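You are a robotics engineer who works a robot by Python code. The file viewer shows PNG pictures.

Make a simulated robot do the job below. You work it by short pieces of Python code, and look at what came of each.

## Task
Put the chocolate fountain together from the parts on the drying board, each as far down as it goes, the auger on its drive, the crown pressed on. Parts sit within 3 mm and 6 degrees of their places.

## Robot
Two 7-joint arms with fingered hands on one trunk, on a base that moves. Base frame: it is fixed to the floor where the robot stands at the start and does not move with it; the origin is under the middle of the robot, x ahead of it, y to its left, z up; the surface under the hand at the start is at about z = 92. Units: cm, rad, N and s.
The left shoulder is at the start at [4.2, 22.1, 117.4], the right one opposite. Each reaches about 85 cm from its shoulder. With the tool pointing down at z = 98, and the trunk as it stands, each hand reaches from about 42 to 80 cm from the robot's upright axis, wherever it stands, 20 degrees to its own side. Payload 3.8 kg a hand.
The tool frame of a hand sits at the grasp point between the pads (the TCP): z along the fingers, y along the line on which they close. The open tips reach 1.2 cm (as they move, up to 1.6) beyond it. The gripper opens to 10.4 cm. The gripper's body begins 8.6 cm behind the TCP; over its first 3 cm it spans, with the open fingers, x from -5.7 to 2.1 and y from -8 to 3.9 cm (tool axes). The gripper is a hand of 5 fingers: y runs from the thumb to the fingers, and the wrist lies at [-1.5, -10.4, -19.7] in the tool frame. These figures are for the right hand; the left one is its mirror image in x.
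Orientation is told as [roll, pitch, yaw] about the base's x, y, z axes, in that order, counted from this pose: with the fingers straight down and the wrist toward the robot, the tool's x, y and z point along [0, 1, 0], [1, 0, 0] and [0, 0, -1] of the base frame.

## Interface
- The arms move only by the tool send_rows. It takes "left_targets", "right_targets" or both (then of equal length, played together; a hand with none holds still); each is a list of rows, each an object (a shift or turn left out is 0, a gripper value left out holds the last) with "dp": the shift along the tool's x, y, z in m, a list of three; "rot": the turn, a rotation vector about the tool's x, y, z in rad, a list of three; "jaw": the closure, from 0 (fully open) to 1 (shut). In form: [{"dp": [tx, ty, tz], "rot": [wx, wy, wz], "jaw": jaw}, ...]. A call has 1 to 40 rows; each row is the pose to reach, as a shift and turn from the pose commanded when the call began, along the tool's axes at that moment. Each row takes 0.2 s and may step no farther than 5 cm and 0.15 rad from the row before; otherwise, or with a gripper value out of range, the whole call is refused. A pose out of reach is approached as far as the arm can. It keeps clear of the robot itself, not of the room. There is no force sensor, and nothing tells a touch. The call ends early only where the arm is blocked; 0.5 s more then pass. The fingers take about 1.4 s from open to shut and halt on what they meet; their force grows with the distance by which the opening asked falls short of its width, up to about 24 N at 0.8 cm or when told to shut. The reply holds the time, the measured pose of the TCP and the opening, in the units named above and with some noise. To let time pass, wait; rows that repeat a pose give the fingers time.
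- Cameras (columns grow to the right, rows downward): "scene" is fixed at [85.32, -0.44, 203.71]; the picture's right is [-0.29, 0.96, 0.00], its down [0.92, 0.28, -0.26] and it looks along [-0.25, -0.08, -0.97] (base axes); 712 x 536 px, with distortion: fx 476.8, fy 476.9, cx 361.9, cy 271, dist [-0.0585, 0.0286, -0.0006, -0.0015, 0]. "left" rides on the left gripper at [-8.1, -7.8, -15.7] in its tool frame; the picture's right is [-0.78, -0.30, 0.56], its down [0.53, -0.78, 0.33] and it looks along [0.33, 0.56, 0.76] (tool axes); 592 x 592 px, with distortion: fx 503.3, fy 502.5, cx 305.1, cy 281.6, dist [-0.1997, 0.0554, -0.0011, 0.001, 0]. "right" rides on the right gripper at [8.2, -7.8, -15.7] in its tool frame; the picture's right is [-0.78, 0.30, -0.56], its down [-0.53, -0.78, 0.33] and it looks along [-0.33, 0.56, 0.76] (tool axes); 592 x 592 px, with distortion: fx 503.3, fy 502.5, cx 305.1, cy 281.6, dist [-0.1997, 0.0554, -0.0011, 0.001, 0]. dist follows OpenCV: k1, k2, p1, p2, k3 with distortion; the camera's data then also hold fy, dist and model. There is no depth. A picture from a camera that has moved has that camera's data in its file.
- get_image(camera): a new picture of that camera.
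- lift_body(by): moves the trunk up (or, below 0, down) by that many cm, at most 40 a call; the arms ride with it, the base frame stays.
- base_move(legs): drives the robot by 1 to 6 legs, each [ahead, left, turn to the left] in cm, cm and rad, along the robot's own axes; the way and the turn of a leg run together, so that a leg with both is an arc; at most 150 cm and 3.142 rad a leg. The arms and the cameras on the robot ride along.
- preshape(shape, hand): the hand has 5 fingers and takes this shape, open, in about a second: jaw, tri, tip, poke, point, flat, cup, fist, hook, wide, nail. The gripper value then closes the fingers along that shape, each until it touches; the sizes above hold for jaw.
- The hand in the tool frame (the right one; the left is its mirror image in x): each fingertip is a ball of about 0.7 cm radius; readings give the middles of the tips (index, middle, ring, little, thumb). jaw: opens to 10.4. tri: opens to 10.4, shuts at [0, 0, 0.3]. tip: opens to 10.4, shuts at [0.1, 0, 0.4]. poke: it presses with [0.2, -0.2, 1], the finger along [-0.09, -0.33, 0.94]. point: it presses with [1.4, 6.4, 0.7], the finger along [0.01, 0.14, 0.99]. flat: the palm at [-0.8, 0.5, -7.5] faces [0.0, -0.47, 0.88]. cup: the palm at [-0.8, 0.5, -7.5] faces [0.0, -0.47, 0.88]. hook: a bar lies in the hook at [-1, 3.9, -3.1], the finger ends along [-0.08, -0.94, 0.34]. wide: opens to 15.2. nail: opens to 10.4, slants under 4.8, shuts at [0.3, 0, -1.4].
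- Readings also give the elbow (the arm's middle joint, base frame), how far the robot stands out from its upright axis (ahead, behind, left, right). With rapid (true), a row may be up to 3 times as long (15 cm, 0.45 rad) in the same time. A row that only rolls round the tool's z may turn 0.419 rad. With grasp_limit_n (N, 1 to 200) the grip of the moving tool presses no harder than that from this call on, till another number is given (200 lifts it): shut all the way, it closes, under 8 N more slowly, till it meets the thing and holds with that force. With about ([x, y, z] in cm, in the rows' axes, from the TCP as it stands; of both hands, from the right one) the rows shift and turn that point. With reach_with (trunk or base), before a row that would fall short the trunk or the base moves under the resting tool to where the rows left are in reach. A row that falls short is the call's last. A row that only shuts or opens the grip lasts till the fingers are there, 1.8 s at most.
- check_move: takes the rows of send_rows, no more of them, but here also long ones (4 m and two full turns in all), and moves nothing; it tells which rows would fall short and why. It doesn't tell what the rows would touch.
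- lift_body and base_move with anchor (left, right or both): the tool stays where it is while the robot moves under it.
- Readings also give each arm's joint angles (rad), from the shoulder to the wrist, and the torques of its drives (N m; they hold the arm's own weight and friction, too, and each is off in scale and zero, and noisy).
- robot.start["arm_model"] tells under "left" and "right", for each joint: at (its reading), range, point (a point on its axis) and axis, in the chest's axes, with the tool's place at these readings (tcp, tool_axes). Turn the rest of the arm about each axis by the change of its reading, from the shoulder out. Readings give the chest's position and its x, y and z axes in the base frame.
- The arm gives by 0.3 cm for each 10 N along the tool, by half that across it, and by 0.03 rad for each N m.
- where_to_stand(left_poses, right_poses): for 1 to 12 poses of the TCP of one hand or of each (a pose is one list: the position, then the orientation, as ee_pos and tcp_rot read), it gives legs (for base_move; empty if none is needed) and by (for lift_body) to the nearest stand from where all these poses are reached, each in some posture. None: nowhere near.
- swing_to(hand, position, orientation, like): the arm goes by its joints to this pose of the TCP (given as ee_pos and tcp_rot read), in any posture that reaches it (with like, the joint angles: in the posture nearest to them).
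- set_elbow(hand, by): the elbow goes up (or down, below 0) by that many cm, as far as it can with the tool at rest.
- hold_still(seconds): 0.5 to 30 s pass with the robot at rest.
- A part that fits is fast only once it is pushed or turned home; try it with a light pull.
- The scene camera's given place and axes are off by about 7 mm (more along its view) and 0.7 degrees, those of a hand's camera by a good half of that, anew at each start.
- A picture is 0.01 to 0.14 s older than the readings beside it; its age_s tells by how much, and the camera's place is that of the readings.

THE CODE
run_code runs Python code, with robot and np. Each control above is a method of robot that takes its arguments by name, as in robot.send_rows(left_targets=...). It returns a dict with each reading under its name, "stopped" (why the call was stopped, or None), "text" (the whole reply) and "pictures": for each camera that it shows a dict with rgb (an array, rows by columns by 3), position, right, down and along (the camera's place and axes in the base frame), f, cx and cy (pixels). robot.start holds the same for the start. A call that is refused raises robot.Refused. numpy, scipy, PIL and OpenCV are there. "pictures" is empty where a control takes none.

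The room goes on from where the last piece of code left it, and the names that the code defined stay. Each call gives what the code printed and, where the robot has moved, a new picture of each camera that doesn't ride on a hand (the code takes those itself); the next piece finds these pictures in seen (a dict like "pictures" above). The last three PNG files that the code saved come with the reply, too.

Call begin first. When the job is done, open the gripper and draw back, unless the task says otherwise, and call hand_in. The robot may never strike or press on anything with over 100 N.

Request:
begin()

```text
The code runs in /workdir/runs/start0.
t: 0.0
left_ee_pos: [57.86, 16.58, 127.1]
left_tcp_rot: [-0.001, 0.0, -0.001]
left_finger_gap: 10.35
left_shape: jaw
left_fingertips: [[-0.72, 5.8, 0.26], [1.08, 5.87, 0.41], [2.74, 5.98, -0.04], [4.31, 5.63, -1.94], [-0.03, -5.89, 0.26]]
left_joint angles: [1.749, 0.403, -0.675, 1.339, 0.846, -1.969, 0.532]
left_joint torques: [16.34, -0.83, 4.85, 1.73, -0.3, 0.9, -0.05]
left_elbow: [31.72, 31.87, 121.48]
right_ee_pos: [48.2, -33.5, 130.74]
right_tcp_rot: [-0.001, 0.0, 0.001]
right_finger_gap: 10.36
right_shape: jaw
right_fingertips: [[0.65, 5.85, 0.29], [-1.07, 5.96, 0.4], [-2.77, 5.89, 0.01], [-4.3, 5.68, -1.86], [-0.05, -5.86, 0.19]]
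right_joint angles: [1.857, 0.932, -0.716, 1.532, -1.894, 2.005, -2.733]
right_joint torques: [12.61, -1.11, 5.04, 0.52, -0.27, -0.81, -0.02]
right_elbow: [22.67, -44.56, 122.76]
trunk travel left (down, up): [-25.0, 20.6]
robot x, y, heading: [-0.22, 0.11, 0.006]
stands out: [65.4, 31.6, 39.7, 52.0]
chest position: [0.29, -0.1, 117.65]
chest axes: [[0.9936, 0.0, -0.113], [0.0, 1.0, 0.0], [0.113, 0.0, 0.9936]]
at 0 s; pictures: scene
```

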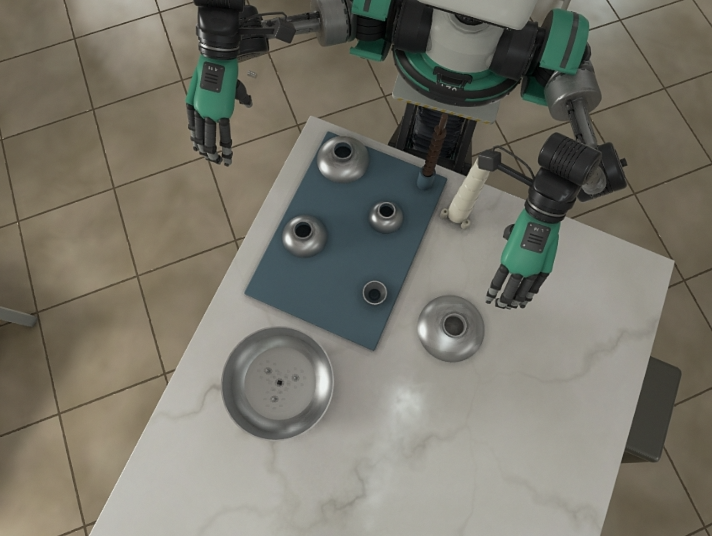

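```python
import cv2, json
from PIL import Image
print(robot.start.keys())
print(robot.start['arm_model'])
def save(name,rgb,scale=1,box=None):
    im=Image.fromarray(np.asarray(rgb).astype(np.uint8))
    if box: im=im.crop(box)
    if scale!=1: im=im.resize((int(im.width*scale),int(im.height*scale)),Image.LANCZOS)
    im.save(name)
r=robot.get_image(camera='scene'); S0=r['pictures']['scene']
print({k:v for k,v in S0.items() if k!='rgb'})
save('s.png',S0['rgb'],3.5,(200,90,520,460))
r=robot.get_image(camera='left'); L0=r['pictures']['left']; save('l.png',L0['rgb'],1.6)
print({k:v for k,v in L0.items() if k!='rgb'})
r=robot.get_image(camera='right'); R0=r['pictures']['right']; save('r.png',R0['rgb'],1.6)
print(r['text'])
```

```text
dict_keys(['stopped', 'text', 't', 'left_ee_pos', 'left_tcp_rot', 'left_finger_gap', 'left_shape', 'left_fingertips', 'left_joint angles', 'left_joint torques', 'left_elbow', 'right_ee_pos', 'right_tcp_rot', 'right_finger_gap', 'right_shape', 'right_fingertips', 'right_joint angles', 'right_joint torques', 'right_elbow', 'trunk travel left (down, up)', 'robot x, y, heading', 'stands out', 'chest position', 'chest axes', 'pictures', 'arm_model'])
{'left': {'at': [1.74882, 0.40387, -0.67509, 1.33797, 0.84718, -1.96873, 0.5332], 'range': [[-1.15192, 2.96706], [-0.40143, 2.56563], [-2.56563, 2.56563], [0.03491, 2.51327], [-2.86234, 2.86234], [-2.00713, 2.00713], [-3.00197, 3.00197]], 'point': [[3.96, 15.21, 0.02], [3.96, 22.12, 0.02], [11.89, 25.56, 1.45], [30.7, 31.89, 7.19], [36.48, 28.5, 15.79], [43.38, 18.06, 34.25], [47.16, 18.06, 30.25]], 'axis': [[0.0, -1.0, 0.0], [-0.1774, 0.0, 0.9841], [-0.9049, -0.3931, -0.1631], [0.4128, -0.7179, -0.5606], [-0.3093, 0.4684, -0.8276], [-0.3687, -0.8613, -0.3496], [-0.6882, 0.0, 0.7255]], 'slides': [False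, False, False, False, False, False, False], 'tcp': [55.98, 16.55, 15.83], 'tool_axes': [[-0.0001, 1.0, -0.0001], [0.9936, 0.0001, 0.113], [0.113, -0.0001, -0.9936]]}, 'right': {'at': [1.85633, 0.93201, -0.71524, 1.53292, -1.89455, 2.00591, -2.73301], 'range': [[-1.15192, 2.96706], [-0.40143, 2.56563], [-2.56563, 2.56563], [0.03491, 2.51327], [-2.86234, 2.86234], [-2.00713, 2.00713], [-3.00197, 3.00197]], 'point': [[3.96, -15.2, 0.02], [3.96, -22.1, 0.02], [8.98, -29.14, 1.5], [21.53, -44.39, 7.52], [26.48, -43.03, 17.13], [33.48, -34.99, 36.73], [37.27, -35.0, 32.74]], 'axis': [[0.0, -1.0, 0.0], [0.282, 0.0, -0.9594], [0.572, -0.8029, 0.1682], [-0.7664, -0.45, 0.4583], [0.3138, 0.3603, 0.8785], [-0.2876, 0.9178, -0.2737], [0.6883, -0.0007, -0.7254]], 'slides': [False, False, False, False, False, False, False], 'tcp': [46.09, -33.51, 18.31], 'tool_axes': [[0.0006, 1.0, -0.0003], [0.9936, -0.0006, 0.1131], [0.1131, -0.0004, -0.9936]]}}
{'position': array([ 85.32,  -0.44, 203.71]), 'right': array([-0.2874,  0.9578,  0.    ]), 'down': array([ 0.9244,  0.2774, -0.2617]), 'along': array([-0.2506, -0.0752, -0.9652]), 'f': 476.8, 'cx': 361.9, 'cy': 271.0, 'fy': 476.9, 'dist': array([-0.0585,  0.0286, -0.0006, -0.0015,  0.    ]), 'model': 'radial', 'age_s': 0.043}
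{'position': array([ 49.89,   8.35, 142.84]), 'right': array([-0.2949, -0.7772, -0.5558]), 'down': array([-0.777 ,  0.5337, -0.334 ]), 'along': array([ 0.5562,  0.3334, -0.7612]), 'f': 503.3, 'cx': 305.1, 'cy': 281.6, 'fy': 502.5, 'dist': array([-0.1997,  0.0554, -0.0011,  0.001 ,  0.    ]), 'model': 'radial', 'age_s': 0.015}
taken
at 0 s; pictures: s.png, l.png, r.png
```

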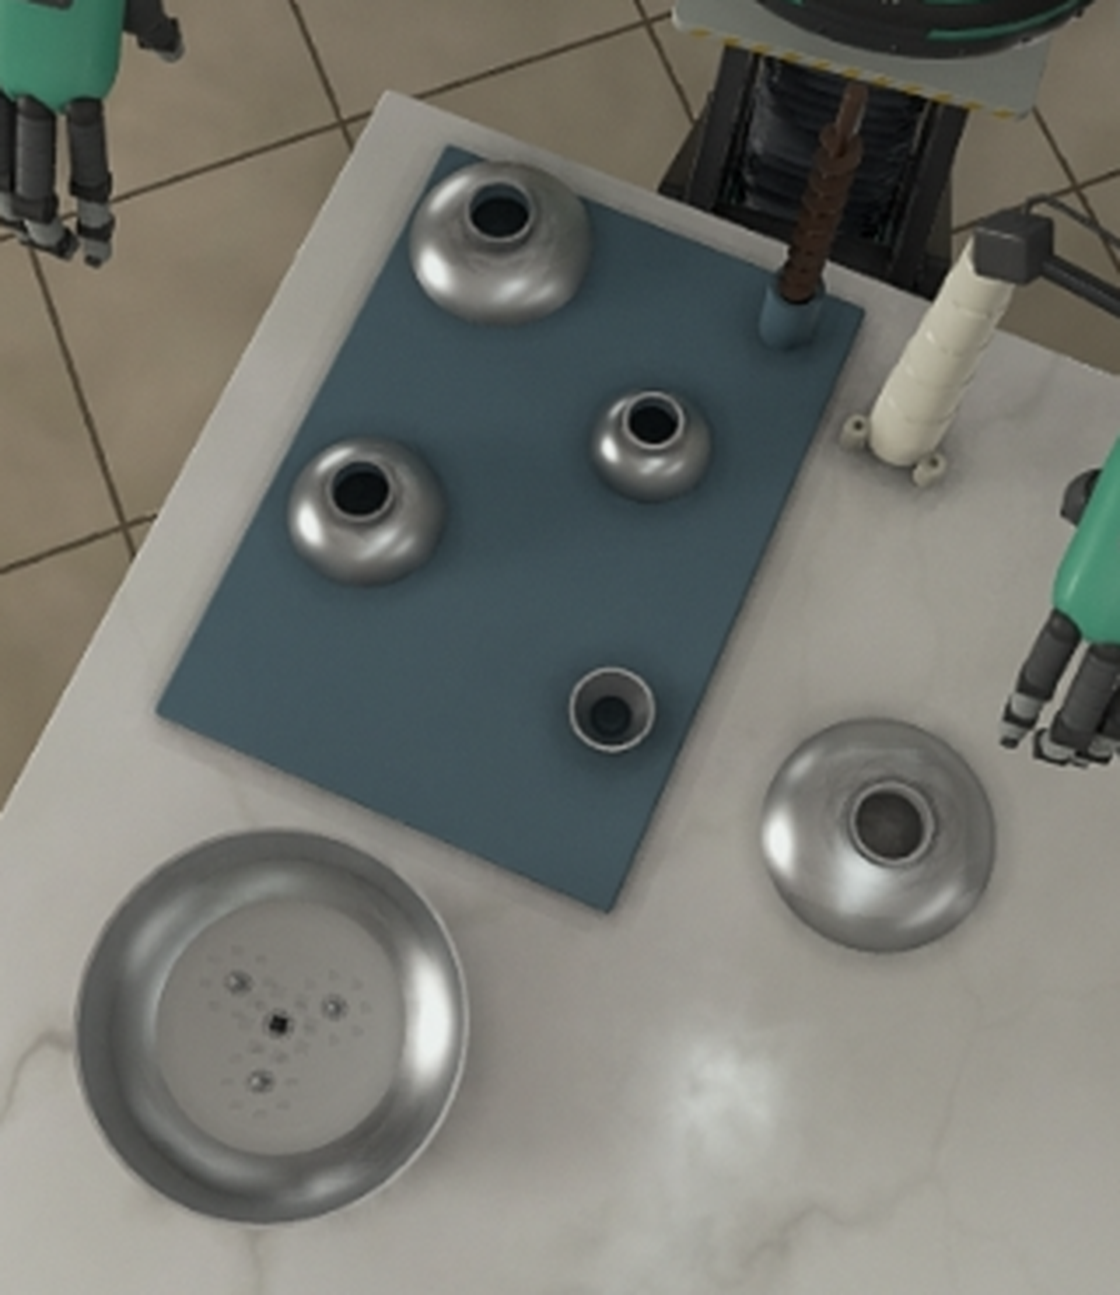

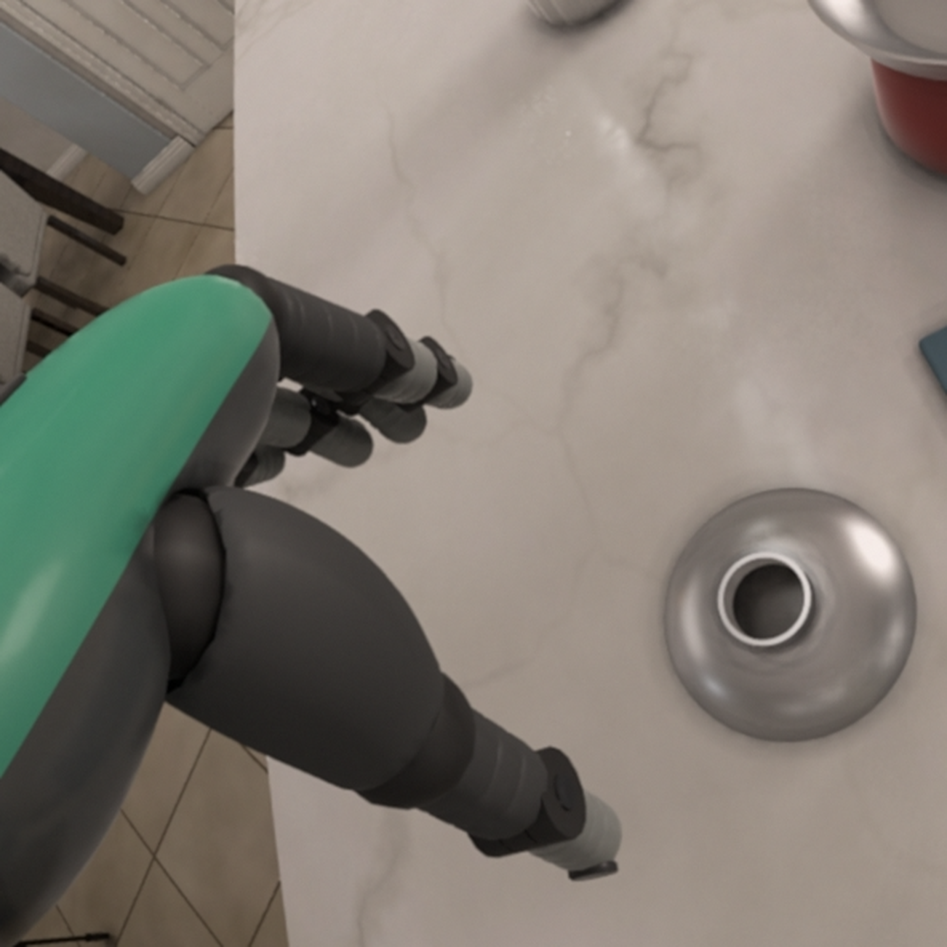

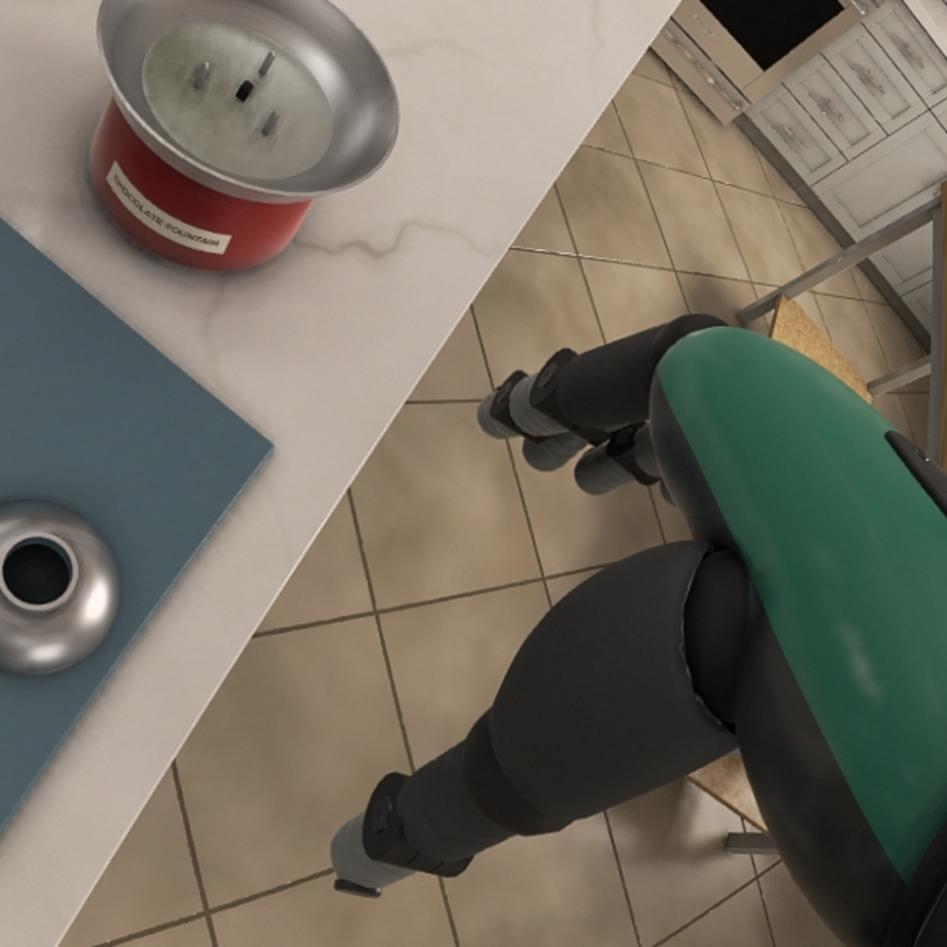

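```python
from scipy.spatial.transform import Rotation as Rot
from scipy.optimize import least_squares
np.set_printoptions(precision=2,suppress=True,linewidth=150)
RB=np.array([[0,1,0],[1,0,0],[0,0,-1.]]).T
def rpy2R(rpy): return Rot.from_euler('xyz',rpy).as_matrix()@RB
def R2rpy(R): return Rot.from_matrix(R@RB.T).as_euler('xyz')
def Kof(P): return np.array([[P['f'],0,P['cx']],[0,P['fy'],P['cy']],[0,0,1.]])
def Rof(P):
    M=np.array([P['right'],P['down'],P['along']]).T
    U,_,V=np.linalg.svd(M); return U@V
def ray(P,uv):
    n=cv2.undistortPointsIter(np.array([[uv]],float),Kof(P),np.array(P['dist']),None,None,(3,100,1e-9))[0,0]
    d=Rof(P)@np.array([n[0],n[1],1]); return np.array(P['position']),d/np.linalg.norm(d)
def onz(P,uv,z):
    o,d=ray(P,uv); return o+d*(z-o[2])/d[2]
def proj(P,X):
    X=np.atleast_2d(np.array(X,float)); Xc=(X-P['position'])@Rof(P)
    x=Xc[:,0]/Xc[:,2]; y=Xc[:,1]/Xc[:,2]; k1,k2,p1,p2,k3=P['dist']; r2=x*x+y*y
    f=1+k1*r2+k2*r2**2+k3*r2**3
    xd=x*f+2*p1*x*y+p2*(r2+2*x*x); yd=y*f+p1*(r2+2*y*y)+2*p2*x*y
    return np.c_[P['f']*xd+P['cx'],P['fy']*yd+P['cy']]
def tri(obs):
    A=np.zeros((3,3));b=np.zeros(3);rs=[]
    for P,uv in obs:
        o,d=ray(P,uv);M=np.eye(3)-np.outer(d,d);A+=M;b+=M@o;rs.append((o,M))
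    X=np.linalg.solve(A,b);return X,[round(float(np.linalg.norm(M@(X-o))),2) for o,M in rs]
s=lambda u,v:(200+(u+.5)/3.5-.5,90+(v+.5)/3.5-.5)
h=lambda u,v:((u+.5)/1.6-.5,(v+.5)/1.6-.5)
print('drive',tri([(S0,s(279,1024)),(R0,h(246,86))]))
print('pinA',tri([(S0,s(260,1081)),(R0,h(271,53))]))
print('board corner',tri([(S0,s(157,712)),(R0,h(273,446))]))
print('board corner2',tri([(S0,s(609,911)),(L0,h(920,343))]))
print('tier mid top',tri([(S0,s(361,490)),(R0,h(37,570))]))
print('tier big top',tri([(S0,s(891,824)),(L0,h(765,599))]))
for n,uv,z in [('tierA',(500,213),97),('tierC',(653,420),97),('crown',(612,710),96),('augerbase',(790,325),93),('colbase',(897,440),92),('tablecorner',(388,91),92),('b1',(447,146),92.5),('b2',(864,312),92.5)]:
    print(n,onz(S0,s(*uv),z))
print(onz(S0,(674,261),92),onz(S0,(90,535),92),onz(S0,(603,535),92))
```

```text
drive (array([ 86.54, -16.73, 103.85]), [0.94, 0.94])
pinA (array([ 89.89, -16.54, 104.91]), [0.94, 0.94])
board corner (array([ 69.47, -33.55,  91.99]), [1.03, 1.03])
board corner2 (array([73.92, -0.84, 93.05]), [0.22, 0.22])
tier mid top (array([ 51.59, -24.17,  97.38]), [0.98, 0.98])
tier big top (array([63.64, 15.24, 96.62]), [0.33, 0.33])
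tierA [ 29.14 -22.35  97.  ]
tierC [41.29 -7.54 97.  ]
crown [61.45 -4.56 96.  ]
augerbase [29.62 -0.31 93.  ]
colbase [35.62  9.36 92.  ]
tablecorner [ 18.97 -34.71  92.  ]
b1 [ 22.51 -28.78  92.5 ]
b2 [26.78  4.63 92.5 ]
[31.44 64.86 92.  ] [129.7  -48.27  92.  ] [97.95 57.85 92.  ]
at 0 s; pictures: none, as the robot has not moved
```

```python
rs=[robot.hold_still(seconds=0.5) for i in range(8)]
for k in ['left_ee_pos','left_tcp_rot','right_ee_pos','right_tcp_rot','robot x, y, heading','chest position','right_joint angles','right_joint torques']:
    a=np.array([r[k] for r in rs]);print(k,np.round(a.mean(0),4).tolist(),np.round(a.std(0),4).tolist())
print(rs[-1]['text'])
ps=[robot.get_image(camera='right') for i in range(4)]
print(ps[0].keys())
for p in ps: P=p['pictures']['right'];print(P['position'].tolist(),P['along'].tolist(),P['age_s'])
import os,time
print(os.listdir('.'))
```

```text
left_ee_pos [57.86, 16.58, 127.0988] [0.0, 0.0, 0.0033]
left_tcp_rot [-0.001, 0.0, -0.001] [0.0, 0.0, 0.0]
right_ee_pos [48.2, -33.4988, 130.75] [0.0, 0.0033, 0.0]
right_tcp_rot [-0.001, 0.0, 0.001] [0.0, 0.0, 0.0]
robot x, y, heading [-0.22, 0.11, 0.006] [0.0, 0.0, 0.0]
chest position [0.29, -0.1, 117.65] [0.0, 0.0, 0.0]
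right_joint angles [1.857, 0.932, -0.716, 1.532, -1.894, 2.005, -2.733] [0.0, 0.0, 0.0, 0.0, 0.0, 0.0, 0.0]
right_joint torques [12.6187, -1.0975, 5.0337, 0.6225, -0.2662, -0.7762, -0.0075] [0.0816, 0.0383, 0.07, 0.0393, 0.0111, 0.0132, 0.0066]
t: 4.1
left_ee_pos: [57.86, 16.58, 127.1]
left_tcp_rot: [-0.001, 0.0, -0.001]
left_finger_gap: 10.35
left_shape: jaw
left_fingertips: [[-0.72, 5.8, 0.26], [1.08, 5.87, 0.41], [2.74, 5.98, -0.04], [4.31, 5.63, -1.94], [-0.03, -5.89, 0.26]]
left_joint angles: [1.749, 0.403, -0.675, 1.339, 0.846, -1.969, 0.532]
left_joint torques: [16.43, -0.76, 4.7, 2.02, -0.3, 0.89, -0.06]
left_elbow: [31.72, 31.87, 121.48]
right_ee_pos: [48.2, -33.5, 130.75]
right_tcp_rot: [-0.001, 0.0, 0.001]
right_finger_gap: 10.36
right_shape: jaw
right_fingertips: [[0.65, 5.85, 0.29], [-1.07, 5.96, 0.4], [-2.77, 5.89, 0.01], [-4.3, 5.68, -1.86], [-0.05, -5.86, 0.19]]
right_joint angles: [1.857, 0.932, -0.716, 1.532, -1.894, 2.005, -2.733]
right_joint torques: [12.79, -1.06, 4.94, 0.65, -0.26, -0.79, 0.0]
right_elbow: [22.67, -44.56, 122.76]
trunk travel left (down, up): [-25.0, 20.6]
robot x, y, heading: [-0.22, 0.11, 0.006]
stands out: [65.4, 31.6, 39.7, 52.0]
chest position: [0.29, -0.1, 117.65]
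chest axes: [[0.9936, 0.0, -0.113], [0.0, 1.0, 0.0001], [0.113, -0.0001, 0.9936]]
dict_keys(['stopped', 'text', 'taken', 'pictures'])
[40.34, -25.41, 146.49] [0.5562, -0.3334, -0.7613] 0.021
[40.34, -25.41, 146.49] [0.5562, -0.3334, -0.7613] 0.021
[40.34, -25.41, 146.49] [0.5562, -0.3334, -0.7613] 0.021
[40.34, -25.41, 146.49] [0.5562, -0.3334, -0.7613] 0.021
['now.json', '.link', 'r.png', '.new', '.mark', 's.png', '.shown', 'l.png', 'printed.txt', 'pics']
at 4 s; pictures: scene
```

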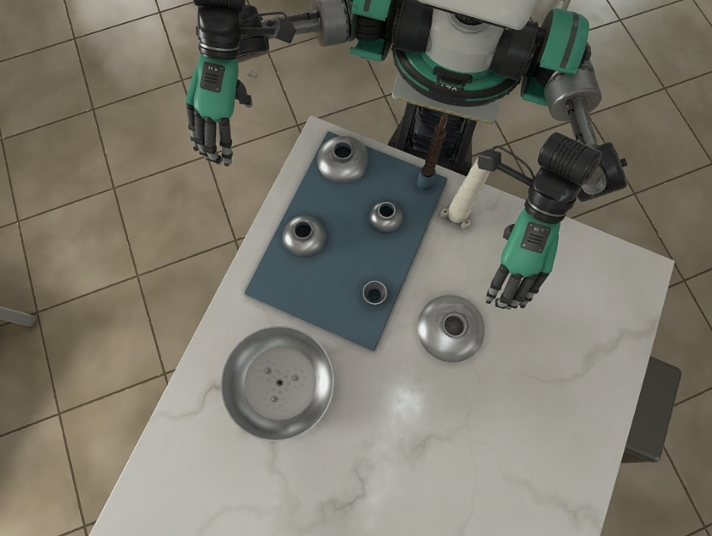

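```python
ST={'r':rs[-1]}
CMD={}
def meas(hd,r=None):
    r=r or ST['r']; return np.array(r[hd+'_ee_pos'],float),rpy2R(r[hd+'_tcp_rot'])
def sync(hd=None):
    for k in ([hd] if hd else ['left','right']): CMD[k]=meas(k)
sync()
def upd(r):
    if 'left_ee_pos' in r: ST['r']=r
    if r.get('stopped'): print('STOPPED:',r['stopped'])
    return r
def show(hd):
    r=ST['r'];print(hd,r[hd+'_ee_pos'],r[hd+'_tcp_rot'],'gap',r[hd+'_finger_gap'],'q',r[hd+'_joint angles'],'elbow',r[hd+'_elbow'],'base',r['robot x, y, heading'],'chest',r['chest position'])
def mkrows(hd,ways,step=2.5,rstep=0.1,jaw=None):
    p0,R0_=CMD[hd];rows=[];pa,Ra=p0,R0_;poses=[]
    for pb,Rb in ways:
        pb=np.array(pb,float);Rb=Ra if Rb is None else Rb
        w=Rot.from_matrix(Ra.T@Rb).as_rotvec()
        n=max(1,int(np.ceil(max(np.linalg.norm(pb-pa)/step,np.linalg.norm(w)/rstep)-1e-9)))
        for i in range(1,n+1):
            poses.append((pa+(pb-pa)*i/n,Ra@Rot.from_rotvec(w*i/n).as_matrix()))
        pa,Ra=pb,Rb
    return poses
def torows(hd,poses,jaw=None):
    p0,R0_=CMD[hd];rows=[]
    for p,R in poses:
        d={'dp':(R0_.T@(p-p0)/100).tolist(),'rot':Rot.from_matrix(R0_.T@R).as_rotvec().tolist()}
        if jaw is not None:d['jaw']=jaw
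        rows.append(d)
    return rows
def path(hd,ways,step=2.5,rstep=0.1,jaw=None,quiet=False,**kw):
    poses=mkrows(hd,ways,step,rstep)
    for i in range(0,len(poses),40):
        ch=poses[i:i+40]
        r=upd(robot.send_rows(**{hd+'_targets':torows(hd,ch,jaw)},**kw))
        if r['stopped']:
            print(r['text'][:600]);sync(hd);break
        CMD[hd]=ch[-1]
    p,R=meas(hd);e=p-CMD[hd][0];er=Rot.from_matrix(R@CMD[hd][1].T).as_rotvec()
    if not quiet: show(hd);print('   err',e,np.round(er,3).tolist())
    return r
def go(hd,p,R=None,**kw): return path(hd,[(p,R)],**kw)
def rel(hd,d,**kw): return go(hd,CMD[hd][0]+np.array(d,float),**kw)
def chk(hd,ways):
    poses=mkrows(hd,ways,8,0.3)
    r=robot.check_move(**{hd+'_targets':torows(hd,poses[:40])});return r['text']
def grip(hd,j,lim=None,n=1):
    kw={} if lim is None else {'grasp_limit_n':lim}
    r=upd(robot.send_rows(**{hd+'_targets':[{'jaw':j}]*n},**kw));print('gap',r[hd+'_finger_gap'],'tips',r[hd+'_fingertips']);return r
PICS=[]
def pic(cam,name=None,scale=1.6,box=None):
    P=robot.get_image(camera=cam)['pictures'][cam];P=dict(P);P['cam']=cam
    if cam!='scene': P['tool']=meas(cam)
    P['st']=ST['r']
    PICS.append(P);P['id']=len(PICS)-1
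    if name: save(name,P['rgb'],scale,box);print('pic',P['id'],cam,name)
    return P
print('stool',[onz(R0,h(*uv),0) for uv in [(745,318),(875,390),(730,845)]],[onz(R0,h(*uv),45) for uv in [(782,298),(690,778)]])
print(onz(S0,(34,320),0))
r=upd(robot.lift_body(by=12));print(r['text'])
r=upd(robot.base_move(legs=[[-22,0,0]]));print(r['text']);sync()
pic('left','l.png');pic('right','r.png')
```

```text
stool [array([ 260.05, -164.31,    0.  ]), array([ 287.48, -244.96,    0.  ]), array([  87.33, -192.77,    0.  ])] [array([ 211.63, -134.05,   45.  ]), array([  80.89, -128.07,   45.  ])]
[  95.19 -147.69    0.  ]
t: 6.1
left_ee_pos: [57.81, 16.5, 138.95]
left_tcp_rot: [0.0, 0.004, 0.0]
left_finger_gap: 10.35
left_shape: jaw
left_fingertips: [[-0.72, 5.8, 0.26], [1.08, 5.87, 0.41], [2.74, 5.98, -0.04], [4.31, 5.63, -1.94], [-0.03, -5.89, 0.26]]
left_joint angles: [1.59, 0.253, -0.489, 1.22, 0.588, -1.979, 0.38]
left_joint torques: [17.54, -1.28, 3.58, 2.98, -0.17, 0.86, -0.1]
left_elbow: [30.18, 27.8, 132.7]
right_ee_pos: [48.19, -33.5, 142.48]
right_tcp_rot: [-0.003, 0.004, 0.002]
right_finger_gap: 10.36
right_shape: jaw
right_fingertips: [[0.65, 5.85, 0.29], [-1.07, 5.96, 0.4], [-2.77, 5.89, 0.01], [-4.3, 5.68, -1.86], [-0.05, -5.86, 0.19]]
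right_joint angles: [1.848, 0.941, -0.892, 1.456, -1.85, 1.895, -2.751]
right_joint torques: [13.46, -2.21, 5.97, 0.46, -0.35, -0.71, -0.07]
right_elbow: [19.53, -44.38, 136.64]
trunk travel left (down, up): [-37.0, 8.6]
robot x, y, heading: [-0.22, 0.11, 0.006]
stands out: [65.4, 31.6, 35.3, 51.8]
chest position: [-2.4, 0.06, 130.08]
chest axes: [[0.9998, 0.0, -0.021], [0.0, 1.0, 0.0002], [0.021, -0.0002, 0.9998]]
t: 8.3
left_ee_pos: [35.51, 16.45, 139.31]
left_tcp_rot: [-0.001, 0.001, -0.005]
left_finger_gap: 10.36
left_shape: jaw
left_fingertips: [[-0.72, 5.8, 0.26], [1.08, 5.87, 0.41], [2.74, 5.98, -0.04], [4.31, 5.63, -1.94], [-0.03, -5.89, 0.26]]
left_joint angles: [1.595, 0.253, -0.49, 1.216, 0.588, -1.979, 0.38]
left_joint torques: [16.3, -0.31, 3.68, 3.31, -0.22, 1.0, -0.03]
left_elbow: [8.61, 27.92, 132.82]
right_ee_pos: [25.8, -33.55, 142.94]
right_tcp_rot: [-0.003, -0.001, -0.002]
right_finger_gap: 10.37
right_shape: jaw
right_fingertips: [[0.65, 5.85, 0.29], [-1.07, 5.96, 0.4], [-2.77, 5.89, 0.01], [-4.3, 5.68, -1.86], [-0.05, -5.86, 0.19]]
right_joint angles: [1.852, 0.939, -0.89, 1.454, -1.85, 1.897, -2.751]
right_joint torques: [12.32, -1.64, 5.48, 0.8, -0.27, -0.9, 0.02]
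right_elbow: [-2.54, -44.37, 136.74]
trunk travel left (down, up): [-37.1, 8.6]
robot x, y, heading: [-22.16, -0.1, 0.001]
stands out: [65.1, 35.5, 35.3, 51.7]
chest position: [-24.65, 0.1, 130.06]
chest axes: [[0.9998, -0.003, -0.0187], [0.003, 1.0, 0.0001], [0.0187, -0.0001, 0.9998]]
pic 0 left l.png
pic 1 right r.png
at 8 s; pictures: scene, l.png, r.png
```

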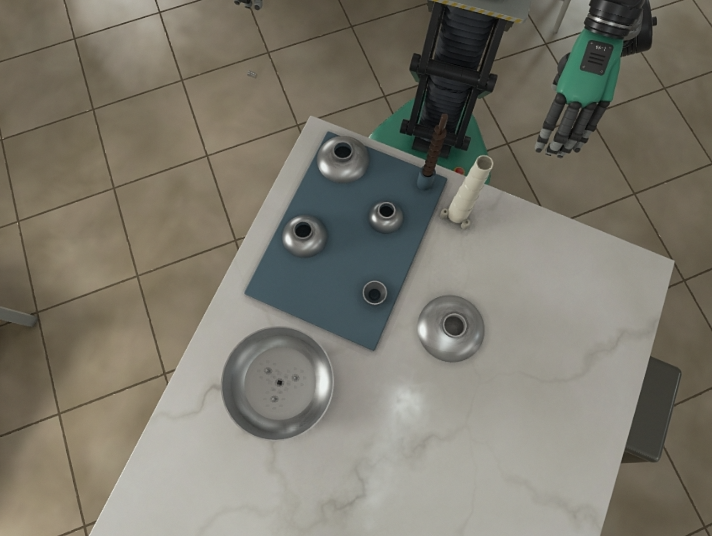

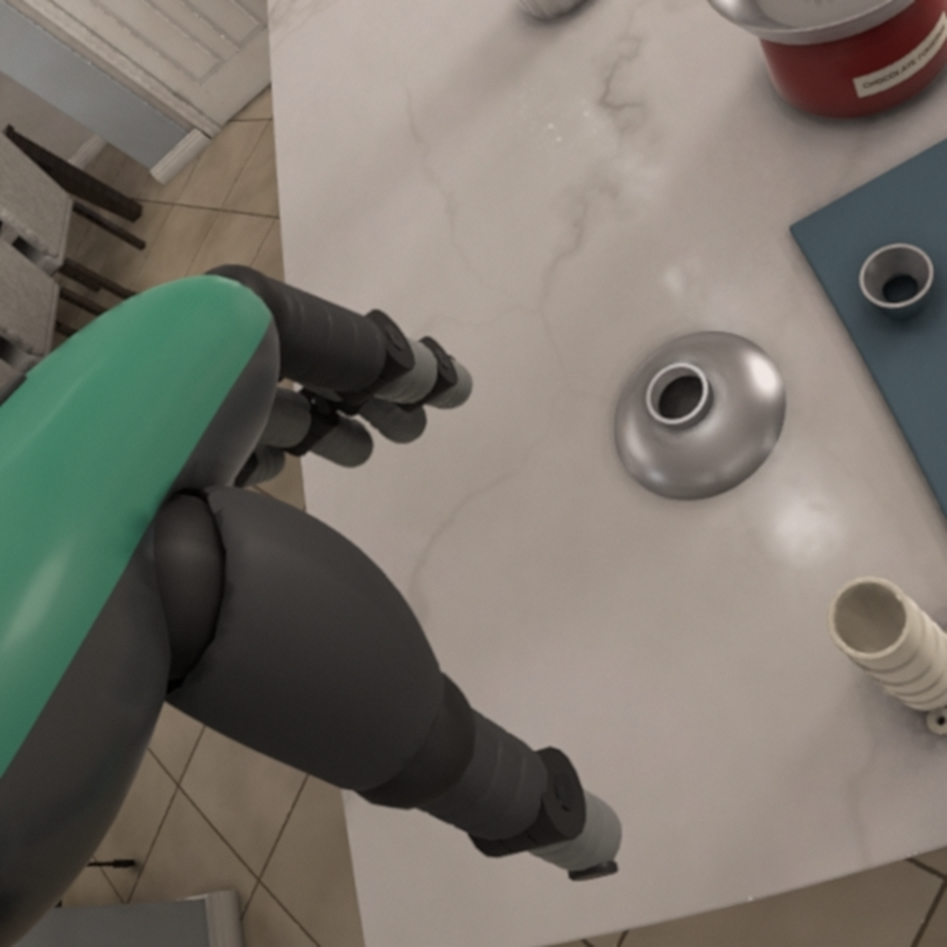

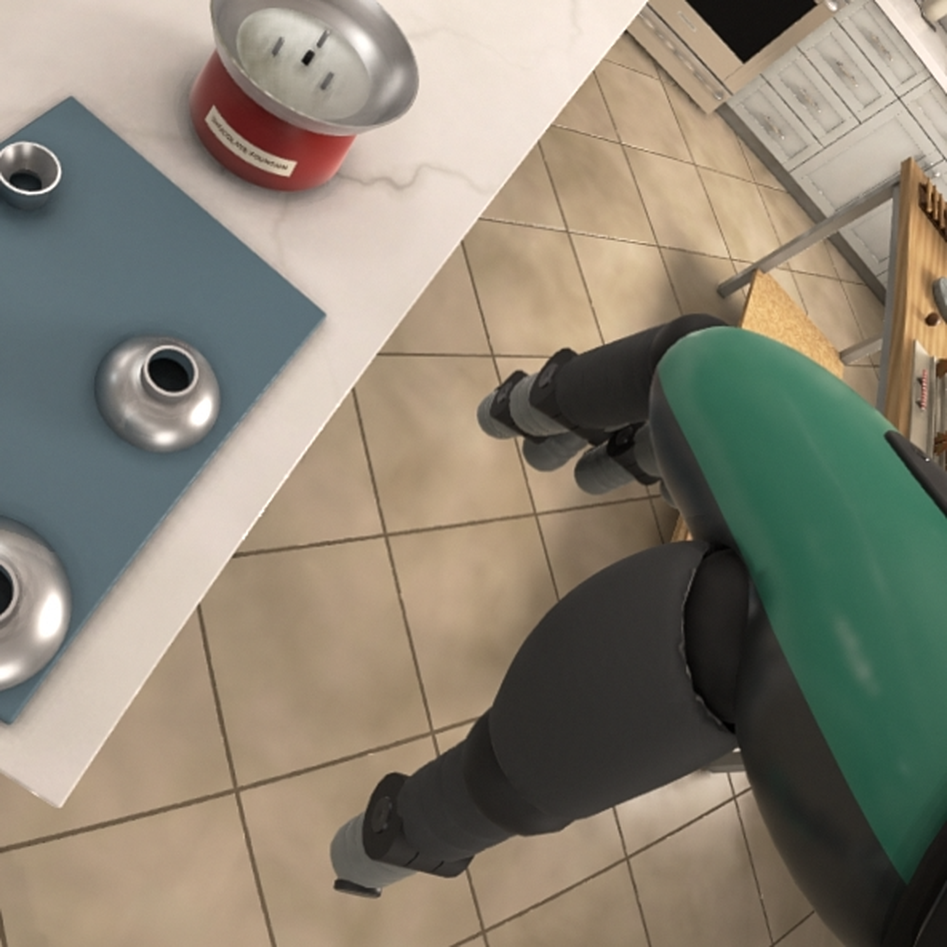

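```python
AM=robot.start['arm_model']
def chest(r=None):
    r=r or ST['r'];return np.array(r['chest position']),np.array(r['chest axes']).T
def rodr(a,t):
    K=np.array([[0,-a[2],a[1]],[a[2],0,-a[0]],[-a[1],a[0],0]]);return np.eye(3)+np.sin(t)*K+(1-np.cos(t))*K@K
AMn={k:dict(at=np.array(m['at']),pt=np.array(m['point']),ax=np.array([np.array(a)/np.linalg.norm(a) for a in m['axis']]),tcp=np.array(m['tcp']),R=np.array(m['tool_axes']).T,rg=np.array(m['range'])) for k,m in AM.items()}
def fk(hd,q,ch=None):
    m=AMn[hd];t,R=ch or chest();t=t.copy();pts=[];axs=[]
    for i in range(7):
        p=R@m['pt'][i]+t;pts.append(p);axs.append(R@m['ax'][i])
        R2=R@rodr(m['ax'][i],q[i]-m['at'][i]);t=p-R2@m['pt'][i];R=R2
    return R@m['tcp']+t,R@m['R'],np.array(pts),np.array(axs)
def ik(hd,p,R,q0=None,ch=None,it=60,center=0.15):
    m=AMn[hd];q=np.array(q0 if q0 is not None else ST['r'][hd+'_joint angles'],float);lo,hi=m['rg'].T;mid=(lo+hi)/2;hw=(hi-lo)/2
    for k in range(it):
        a,Ra,pts,axs=fk(hd,q,ch)
        e=np.r_[(p-a)/30,Rot.from_matrix(R@Ra.T).as_rotvec()]
        J=np.r_[np.cross(axs,a-pts).T/30,axs.T]
        Jp=J.T@np.linalg.inv(J@J.T+1e-3*np.eye(6))
        u=(q-mid)/hw
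        dq=Jp@e+((np.eye(7)-np.linalg.pinv(J)@J)@(-center*u**5) if k<it-8 else 0)
        n=np.abs(dq).max()
        if n>0.3:dq*=0.3/n
        q=np.clip(q+dq,lo,hi)
    a,Ra,pts,axs=fk(hd,q,ch)
    err=np.linalg.norm(p-a)+30*np.linalg.norm(Rot.from_matrix(R@Ra.T).as_rotvec())
    return q,err,np.minimum(q-lo,hi-q).min(),pts
for hd in ['left','right']:
    a,Ra,pts,_=fk(hd,ST['r'][hd+'_joint angles']);print(a,meas(hd)[0],pts)
def Rside(hd,yaw,tilt=0):
    y_,t=np.radians(yaw),np.radians(tilt)
    z=np.array([np.cos(t)*np.cos(y_),np.cos(t)*np.sin(y_),-np.sin(t)]);x=np.array([np.sin(t)*np.cos(y_),np.sin(t)*np.sin(y_),np.cos(t)])
    if hd=='left':x=-x
    return np.array([x,np.cross(z,x),z]).T
HE={}
for hd,P in [('left',PICS[0]),('right',PICS[1])]:
    p,R=P['tool'];HE[hd]=(R.T@(P['position']-p),R.T@Rof(P));print(HE[hd])
print(onz(S0,(553,35),0))
Sx=seen['scene']
print('col top',tri([(Sx,(484.5,162)),(PICS[0],h(869,617))]))
```

```text
[ 35.48  16.5  139.39] [ 35.51  16.45 139.31] [[-20.64  15.3  130.01]
 [-20.62  22.21 130.01]
 [-12.13  24.37 130.06]
 [  8.01  28.08 132.79]
 [ 15.21  25.65 140.61]
 [ 25.04  18.04 159.12]
 [ 28.35  18.03 154.72]]
[ 25.74 -33.55 142.93] [ 25.8  -33.55 142.94] [[-20.74 -15.11 130.  ]
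 [-20.76 -22.01 130.  ]
 [-15.77 -29.1  131.35]
 [ -2.86 -44.28 136.77]
 [  3.97 -43.03 145.17]
 [ 15.27 -35.   162.65]
 [ 18.59 -35.02 158.26]]
(array([ -8.23,  -7.62, -15.86]), array([[-0.78,  0.53,  0.34],
       [-0.29, -0.78,  0.56],
       [ 0.56,  0.33,  0.76]]))
(array([  8.02,  -7.71, -15.81]), array([[-0.78, -0.53, -0.33],
       [ 0.3 , -0.78,  0.55],
       [-0.55,  0.33,  0.76]]))
[-118.88   42.89    0.  ]
col top (array([ 35.43,   9.98, 119.75]), [0.29, 0.29])
at 8 s; pictures: none, as the robot has not moved
```

```python
HEn={'left':(np.array([-8.1,-7.8,-15.7]),HE['left'][1]),'right':(np.array([8.2,-7.8,-15.7]),HE['right'][1])}
def viewpose(hd,cam,target,roll,uv=None):
    # target appears at pixel uv; roll about the view ray, roll=0: picture 'up' is world up
    if uv is None: uv=(430,200) if hd=='left' else (170,200)
    a=np.array([(uv[0]-305)/503,(uv[1]-282)/503,1]);a/=np.linalg.norm(a)
    d=np.array(target,float)-cam;d/=np.linalg.norm(d)
    def fr(z,down):
        x=np.cross(down,z);x/=np.linalg.norm(x);return np.array([x,np.cross(z,x),z]).T
    Rc=rodr(d,np.radians(roll))@fr(d,np.array([0,0,-1.]))@fr(a,np.array([0,1.,0])).T
    R=Rc@HEn[hd][1].T
    return np.array(cam,float)-R@HEn[hd][0],R
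def handpts(hd,p,R):
    sg=1 if hd=='right' else -1
    L=np.array([[0.6,5.9,.3],[-4.3,5.7,-1.9],[0,-6,.2],[-5.8,7,-4],[2.4,7,-4],[-5.8,-8,-10],[2,-8,-10],[-5.8,4,-10],[8.2,-7.8,-15.7],[-1.5,-10.4,-19.7]])*[sg,1,1]
    return L@R.T+p
def scanview(hd,cam,target,uv=None,rolls=range(-180,180,20),ch=None):
    out=[]
    for roll in rolls:
        p,R=viewpose(hd,np.array(cam,float),target,roll,uv)
        q,err,mg,pts=ik(hd,p,R,ch=ch)
        if err<0.3:
            print(roll,'tcp',p,'rpy',R2rpy(R),'mg %.2f'%mg,'q',q,'elbow',pts[3],'minz %.1f'%handpts(hd,p,R)[:,2].min())
scanview('left',(8,34,125),(33,6,106))
print()
scanview('right',(12,-32,125),(33,6,106))
```

```text
-80 tcp [ 12.8   20.41 112.15] rpy [-1.43  0.55  0.25] mg 0.10 q [-0.42  0.36  0.53  2.41  1.41 -1.25  1.2 ] elbow [-29.6   34.01 104.67] minz 104.1
-60 tcp [ 13.97  22.39 110.77] rpy [-1.26  0.28  0.16] mg 0.23 q [-0.35  0.42  0.53  2.29  1.48 -1.26  0.8 ] elbow [-27.55  35.53 104.78] minz 104.7
-40 tcp [ 15.69  24.35 110.15] rpy [-1.07  0.03  0.03] mg 0.34 q [-0.26  0.5   0.51  2.17  1.53 -1.27  0.44] elbow [-24.93  37.52 105.34] minz 106.8
-20 tcp [ 17.75  26.05 110.35] rpy [-0.85 -0.19 -0.14] mg 0.44 q [-0.16  0.59  0.47  2.07  1.57 -1.27  0.11] elbow [-22.12  39.62 106.42] minz 109.1
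0 tcp [ 19.9   27.29 111.35] rpy [-0.58 -0.36 -0.38] mg 0.51 q [-0.05  0.68  0.41  2.    1.61 -1.27 -0.19] elbow [-19.44  41.56 107.96] minz 109.1
20 tcp [ 21.89  27.92 113.04] rpy [-0.26 -0.46 -0.67] mg 0.55 q [ 0.05  0.77  0.34  1.96  1.64 -1.27 -0.48] elbow [-17.13  43.21 109.79] minz 110.2
40 tcp [ 23.47  27.86 115.2 ] rpy [ 0.09 -0.47 -0.98] mg 0.56 q [ 0.15  0.84  0.27  1.96  1.66 -1.26 -0.74] elbow [-15.33  44.52 111.68] minz 112.3
60 tcp [ 24.45  27.12 117.59] rpy [ 0.42 -0.38 -1.28] mg 0.52 q [ 0.22  0.91  0.21  1.99  1.66 -1.25 -0.99] elbow [-14.14  45.59 113.48] minz 115.2
80 tcp [ 24.72  25.79 119.9 ] rpy [ 0.69 -0.21 -1.52] mg 0.46 q [ 0.27  0.97  0.16  2.05  1.65 -1.22 -1.22] elbow [-13.62  46.49 115.07] minz 118.5
100 tcp [ 24.24  24.03 121.86] rpy [ 0.92  0.   -1.7 ] mg 0.37 q [ 0.28  1.02  0.14  2.15  1.64 -1.19 -1.45] elbow [-13.82  47.36 116.48] minz 121.2
120 tcp [ 23.07  22.05 123.24] rpy [ 1.11  0.25 -1.83] mg 0.26 q [ 0.24  1.09  0.16  2.26  1.62 -1.13 -1.69] elbow [-14.82  48.27 117.8 ] minz 121.1
140 tcp [ 21.35  20.09 123.87] rpy [ 1.27  0.52 -1.93] mg 0.13 q [ 0.1   1.17  0.24  2.38  1.6  -1.03 -1.95] elbow [-16.85  49.4  119.6 ] minz 119.4
160 tcp [ 19.29  18.39 123.66] rpy [ 1.45  0.8  -1.98] mg 0.02 q [ 0.93  1.76 -0.79  2.5   1.82 -0.51 -2.3 ] elbow [-22.01  51.29 133.79] minz 117.3

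-180 tcp [ 16.73 -13.28 123.74] rpy [-1.77  1.05  2.12] mg 0.02 q [ 0.87  1.72 -0.81  2.49 -0.97  0.48  0.  ] elbow [-21.16 -51.21 133.  ] minz 116.1
-160 tcp [ 19.14 -14.01 124.93] rpy [-1.52  0.77  2.17] mg 0.12 q [ 0.59  1.62 -0.44  2.39 -0.98  0.58  0.41] elbow [-18.75 -51.25 131.71] minz 118.5
80 tcp [ 13.94 -17.36 112.5 ] rpy [ 1.46  0.53 -0.02] mg 0.25 q [ 1.36  1.72 -1.75  2.26 -0.46  0.42 -2.7 ] elbow [-22.38 -51.32 129.84] minz 104.4
100 tcp [ 12.87 -15.76 114.51] rpy [ 1.64  0.82 -0.04] mg 0.13 q [ 1.19  1.77 -1.57  2.38 -0.55  0.35 -2.23] elbow [-23.6  -51.21 131.17] minz 105.2
120 tcp [ 12.64 -14.42 116.94] rpy [1.91 1.1  0.04] mg 0.03 q [ 1.    1.82 -1.33  2.48 -0.63  0.31 -1.72] elbow [-24.01 -51.04 132.98] minz 107.6
at 8 s; pictures: none, as the robot has not moved
```

```python
p,R=viewpose('left',np.array([8,34,125.]),(33,6,106),-10)
print(p,chk('left',[((22,30,130),R),(p,R)]))
path('left',[((22,30,130),R),(p,R)])
P=pic('left','l.png',1.8)
```

```text
[ 18.83  26.74 110.76] every row is in reach
left fingertips at the last pose, as now bent (base frame): [[24.3, 24.7, 112.5], [25.0, 25.8, 111.4], [25.7, 27.2, 110.6], [25.9, 29.6, 110.9], [13.6, 27.9, 108.9]]
left [19.08, 26.6, 110.78] [-0.728, -0.282, -0.243] gap 10.36 q [0.024, 0.403, 0.513, 2.044, 1.421, -1.504, -0.051] elbow [-17.52, 34.82, 103.69] base [-22.11, -0.1, 0.001] chest [-24.24, 0.02, 130.02]
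   err [ 0.25 -0.14  0.02] [-0.003, 0.004, 0.008]
pic 2 left l.png
at 12 s; pictures: scene, l.png
```

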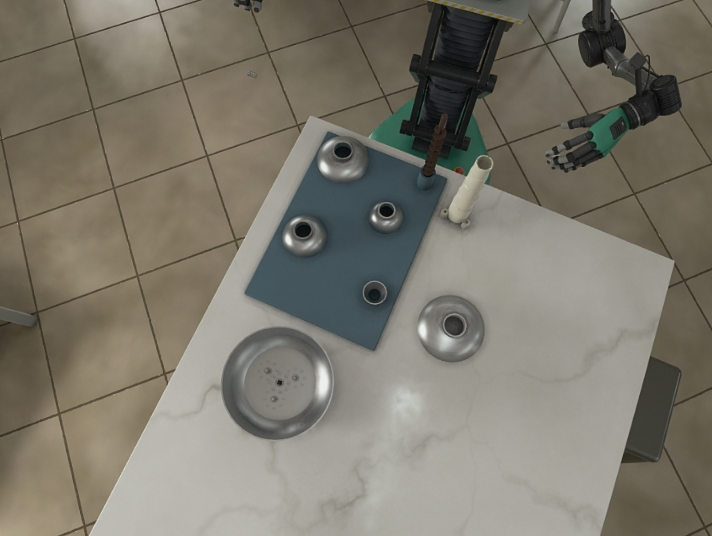

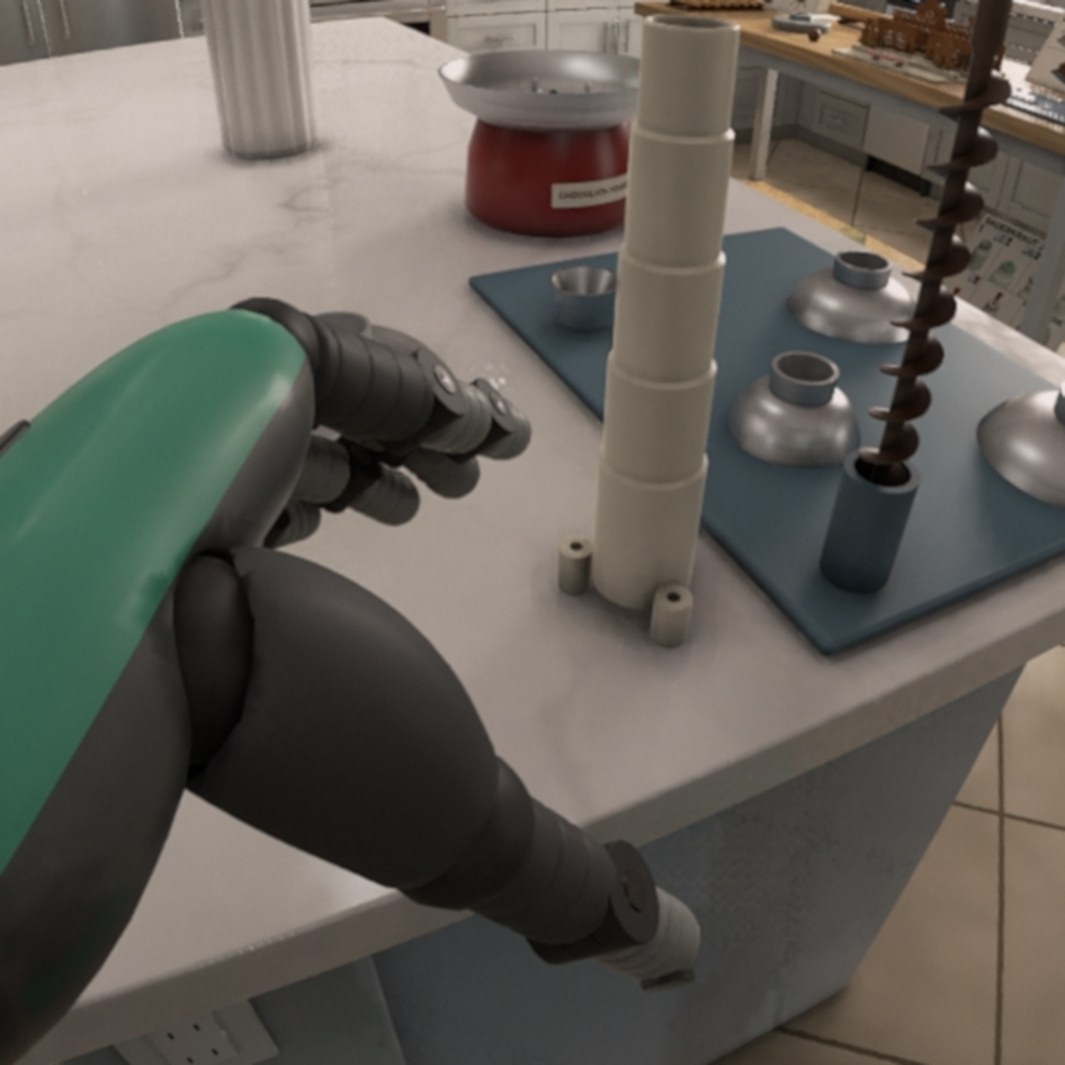

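```python
def view(hd,cam,target,roll,uv=None,name=None,via=[],scale=1.8):
    p,R=viewpose(hd,np.array(cam,float),target,roll,uv)
    t=chk(hd,via+[(p,R)])
    if 'every row is in reach' not in t: print(t);return None
    path(hd,via+[(p,R)],quiet=True);upd(robot.hold_still(seconds=0.5))
    P=pic(hd,name,scale);show(hd)
    pt,Rt=P['tool'];print('  he',Rt.T@(P['position']-pt),np.round(Rot.from_matrix(HEn[hd][1].T@Rt.T@Rof(P)).as_rotvec(),4).tolist(),'cmd err',pt-p)
    return P
view('left',(6,30,116),(33,6,108),-10,uv=(430,240),name='a.png')
view('left',(2,12,120),(33,5,108),-20,uv=(450,240),name='b.png')
view('left',(24,44,122),(33,6,108),0,uv=(450,240),name='c.png',via=[((16,30,115),None)])
```

```text
pic 3 left a.png
left [20.76, 21.59, 106.56] [-0.928, -0.546, -0.04] gap 10.36 q [-0.162, 0.164, 0.436, 2.04, 1.517, -1.134, -0.363] elbow [-22.72, 27.98, 101.4] base [-22.11, -0.09, 0.001] chest [-24.23, 0.01, 130.01]
  he [ -8.13  -7.8  -15.65] [0.0001, 0.0029, 0.0014] cmd err [ 0.13 -0.06  0.01]
left hand would fall short: row 3 (row 3: joint 4 at its end (1 is at the shoulder); short by 1.8 cm and 0.105 rad; the last pose is in reach with the trunk moved by 5.0 cm; with reach_with the robot looks for a place from which the rows are in reach)
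left fingertips at the last pose, as now bent (base frame): [[22.0, 14.1, 109.8], [22.0, 15.2, 108.5], [21.7, 16.5, 107.5], [20.2, 18.5, 107.3], [12.6, 8.7, 105.6]]
pic 4 left c.png
left [32.89, 30.44, 111.26] [-0.672, -0.542, -0.798] gap 10.36 q [0.929, 0.572, -0.038, 0.716, 1.735, -1.752, -0.911] elbow [1.2, 37.82, 117.23] base [-21.95, -0.25, -0.003] chest [-24.2, 0.01, 130.04]
  he [ -8.23  -7.67 -15.61] [-0.0001, 0.0009, 0.0016] cmd err [ 0.42  0.09 -0.03]
at 18 s; pictures: scene, a.png, c.png
```

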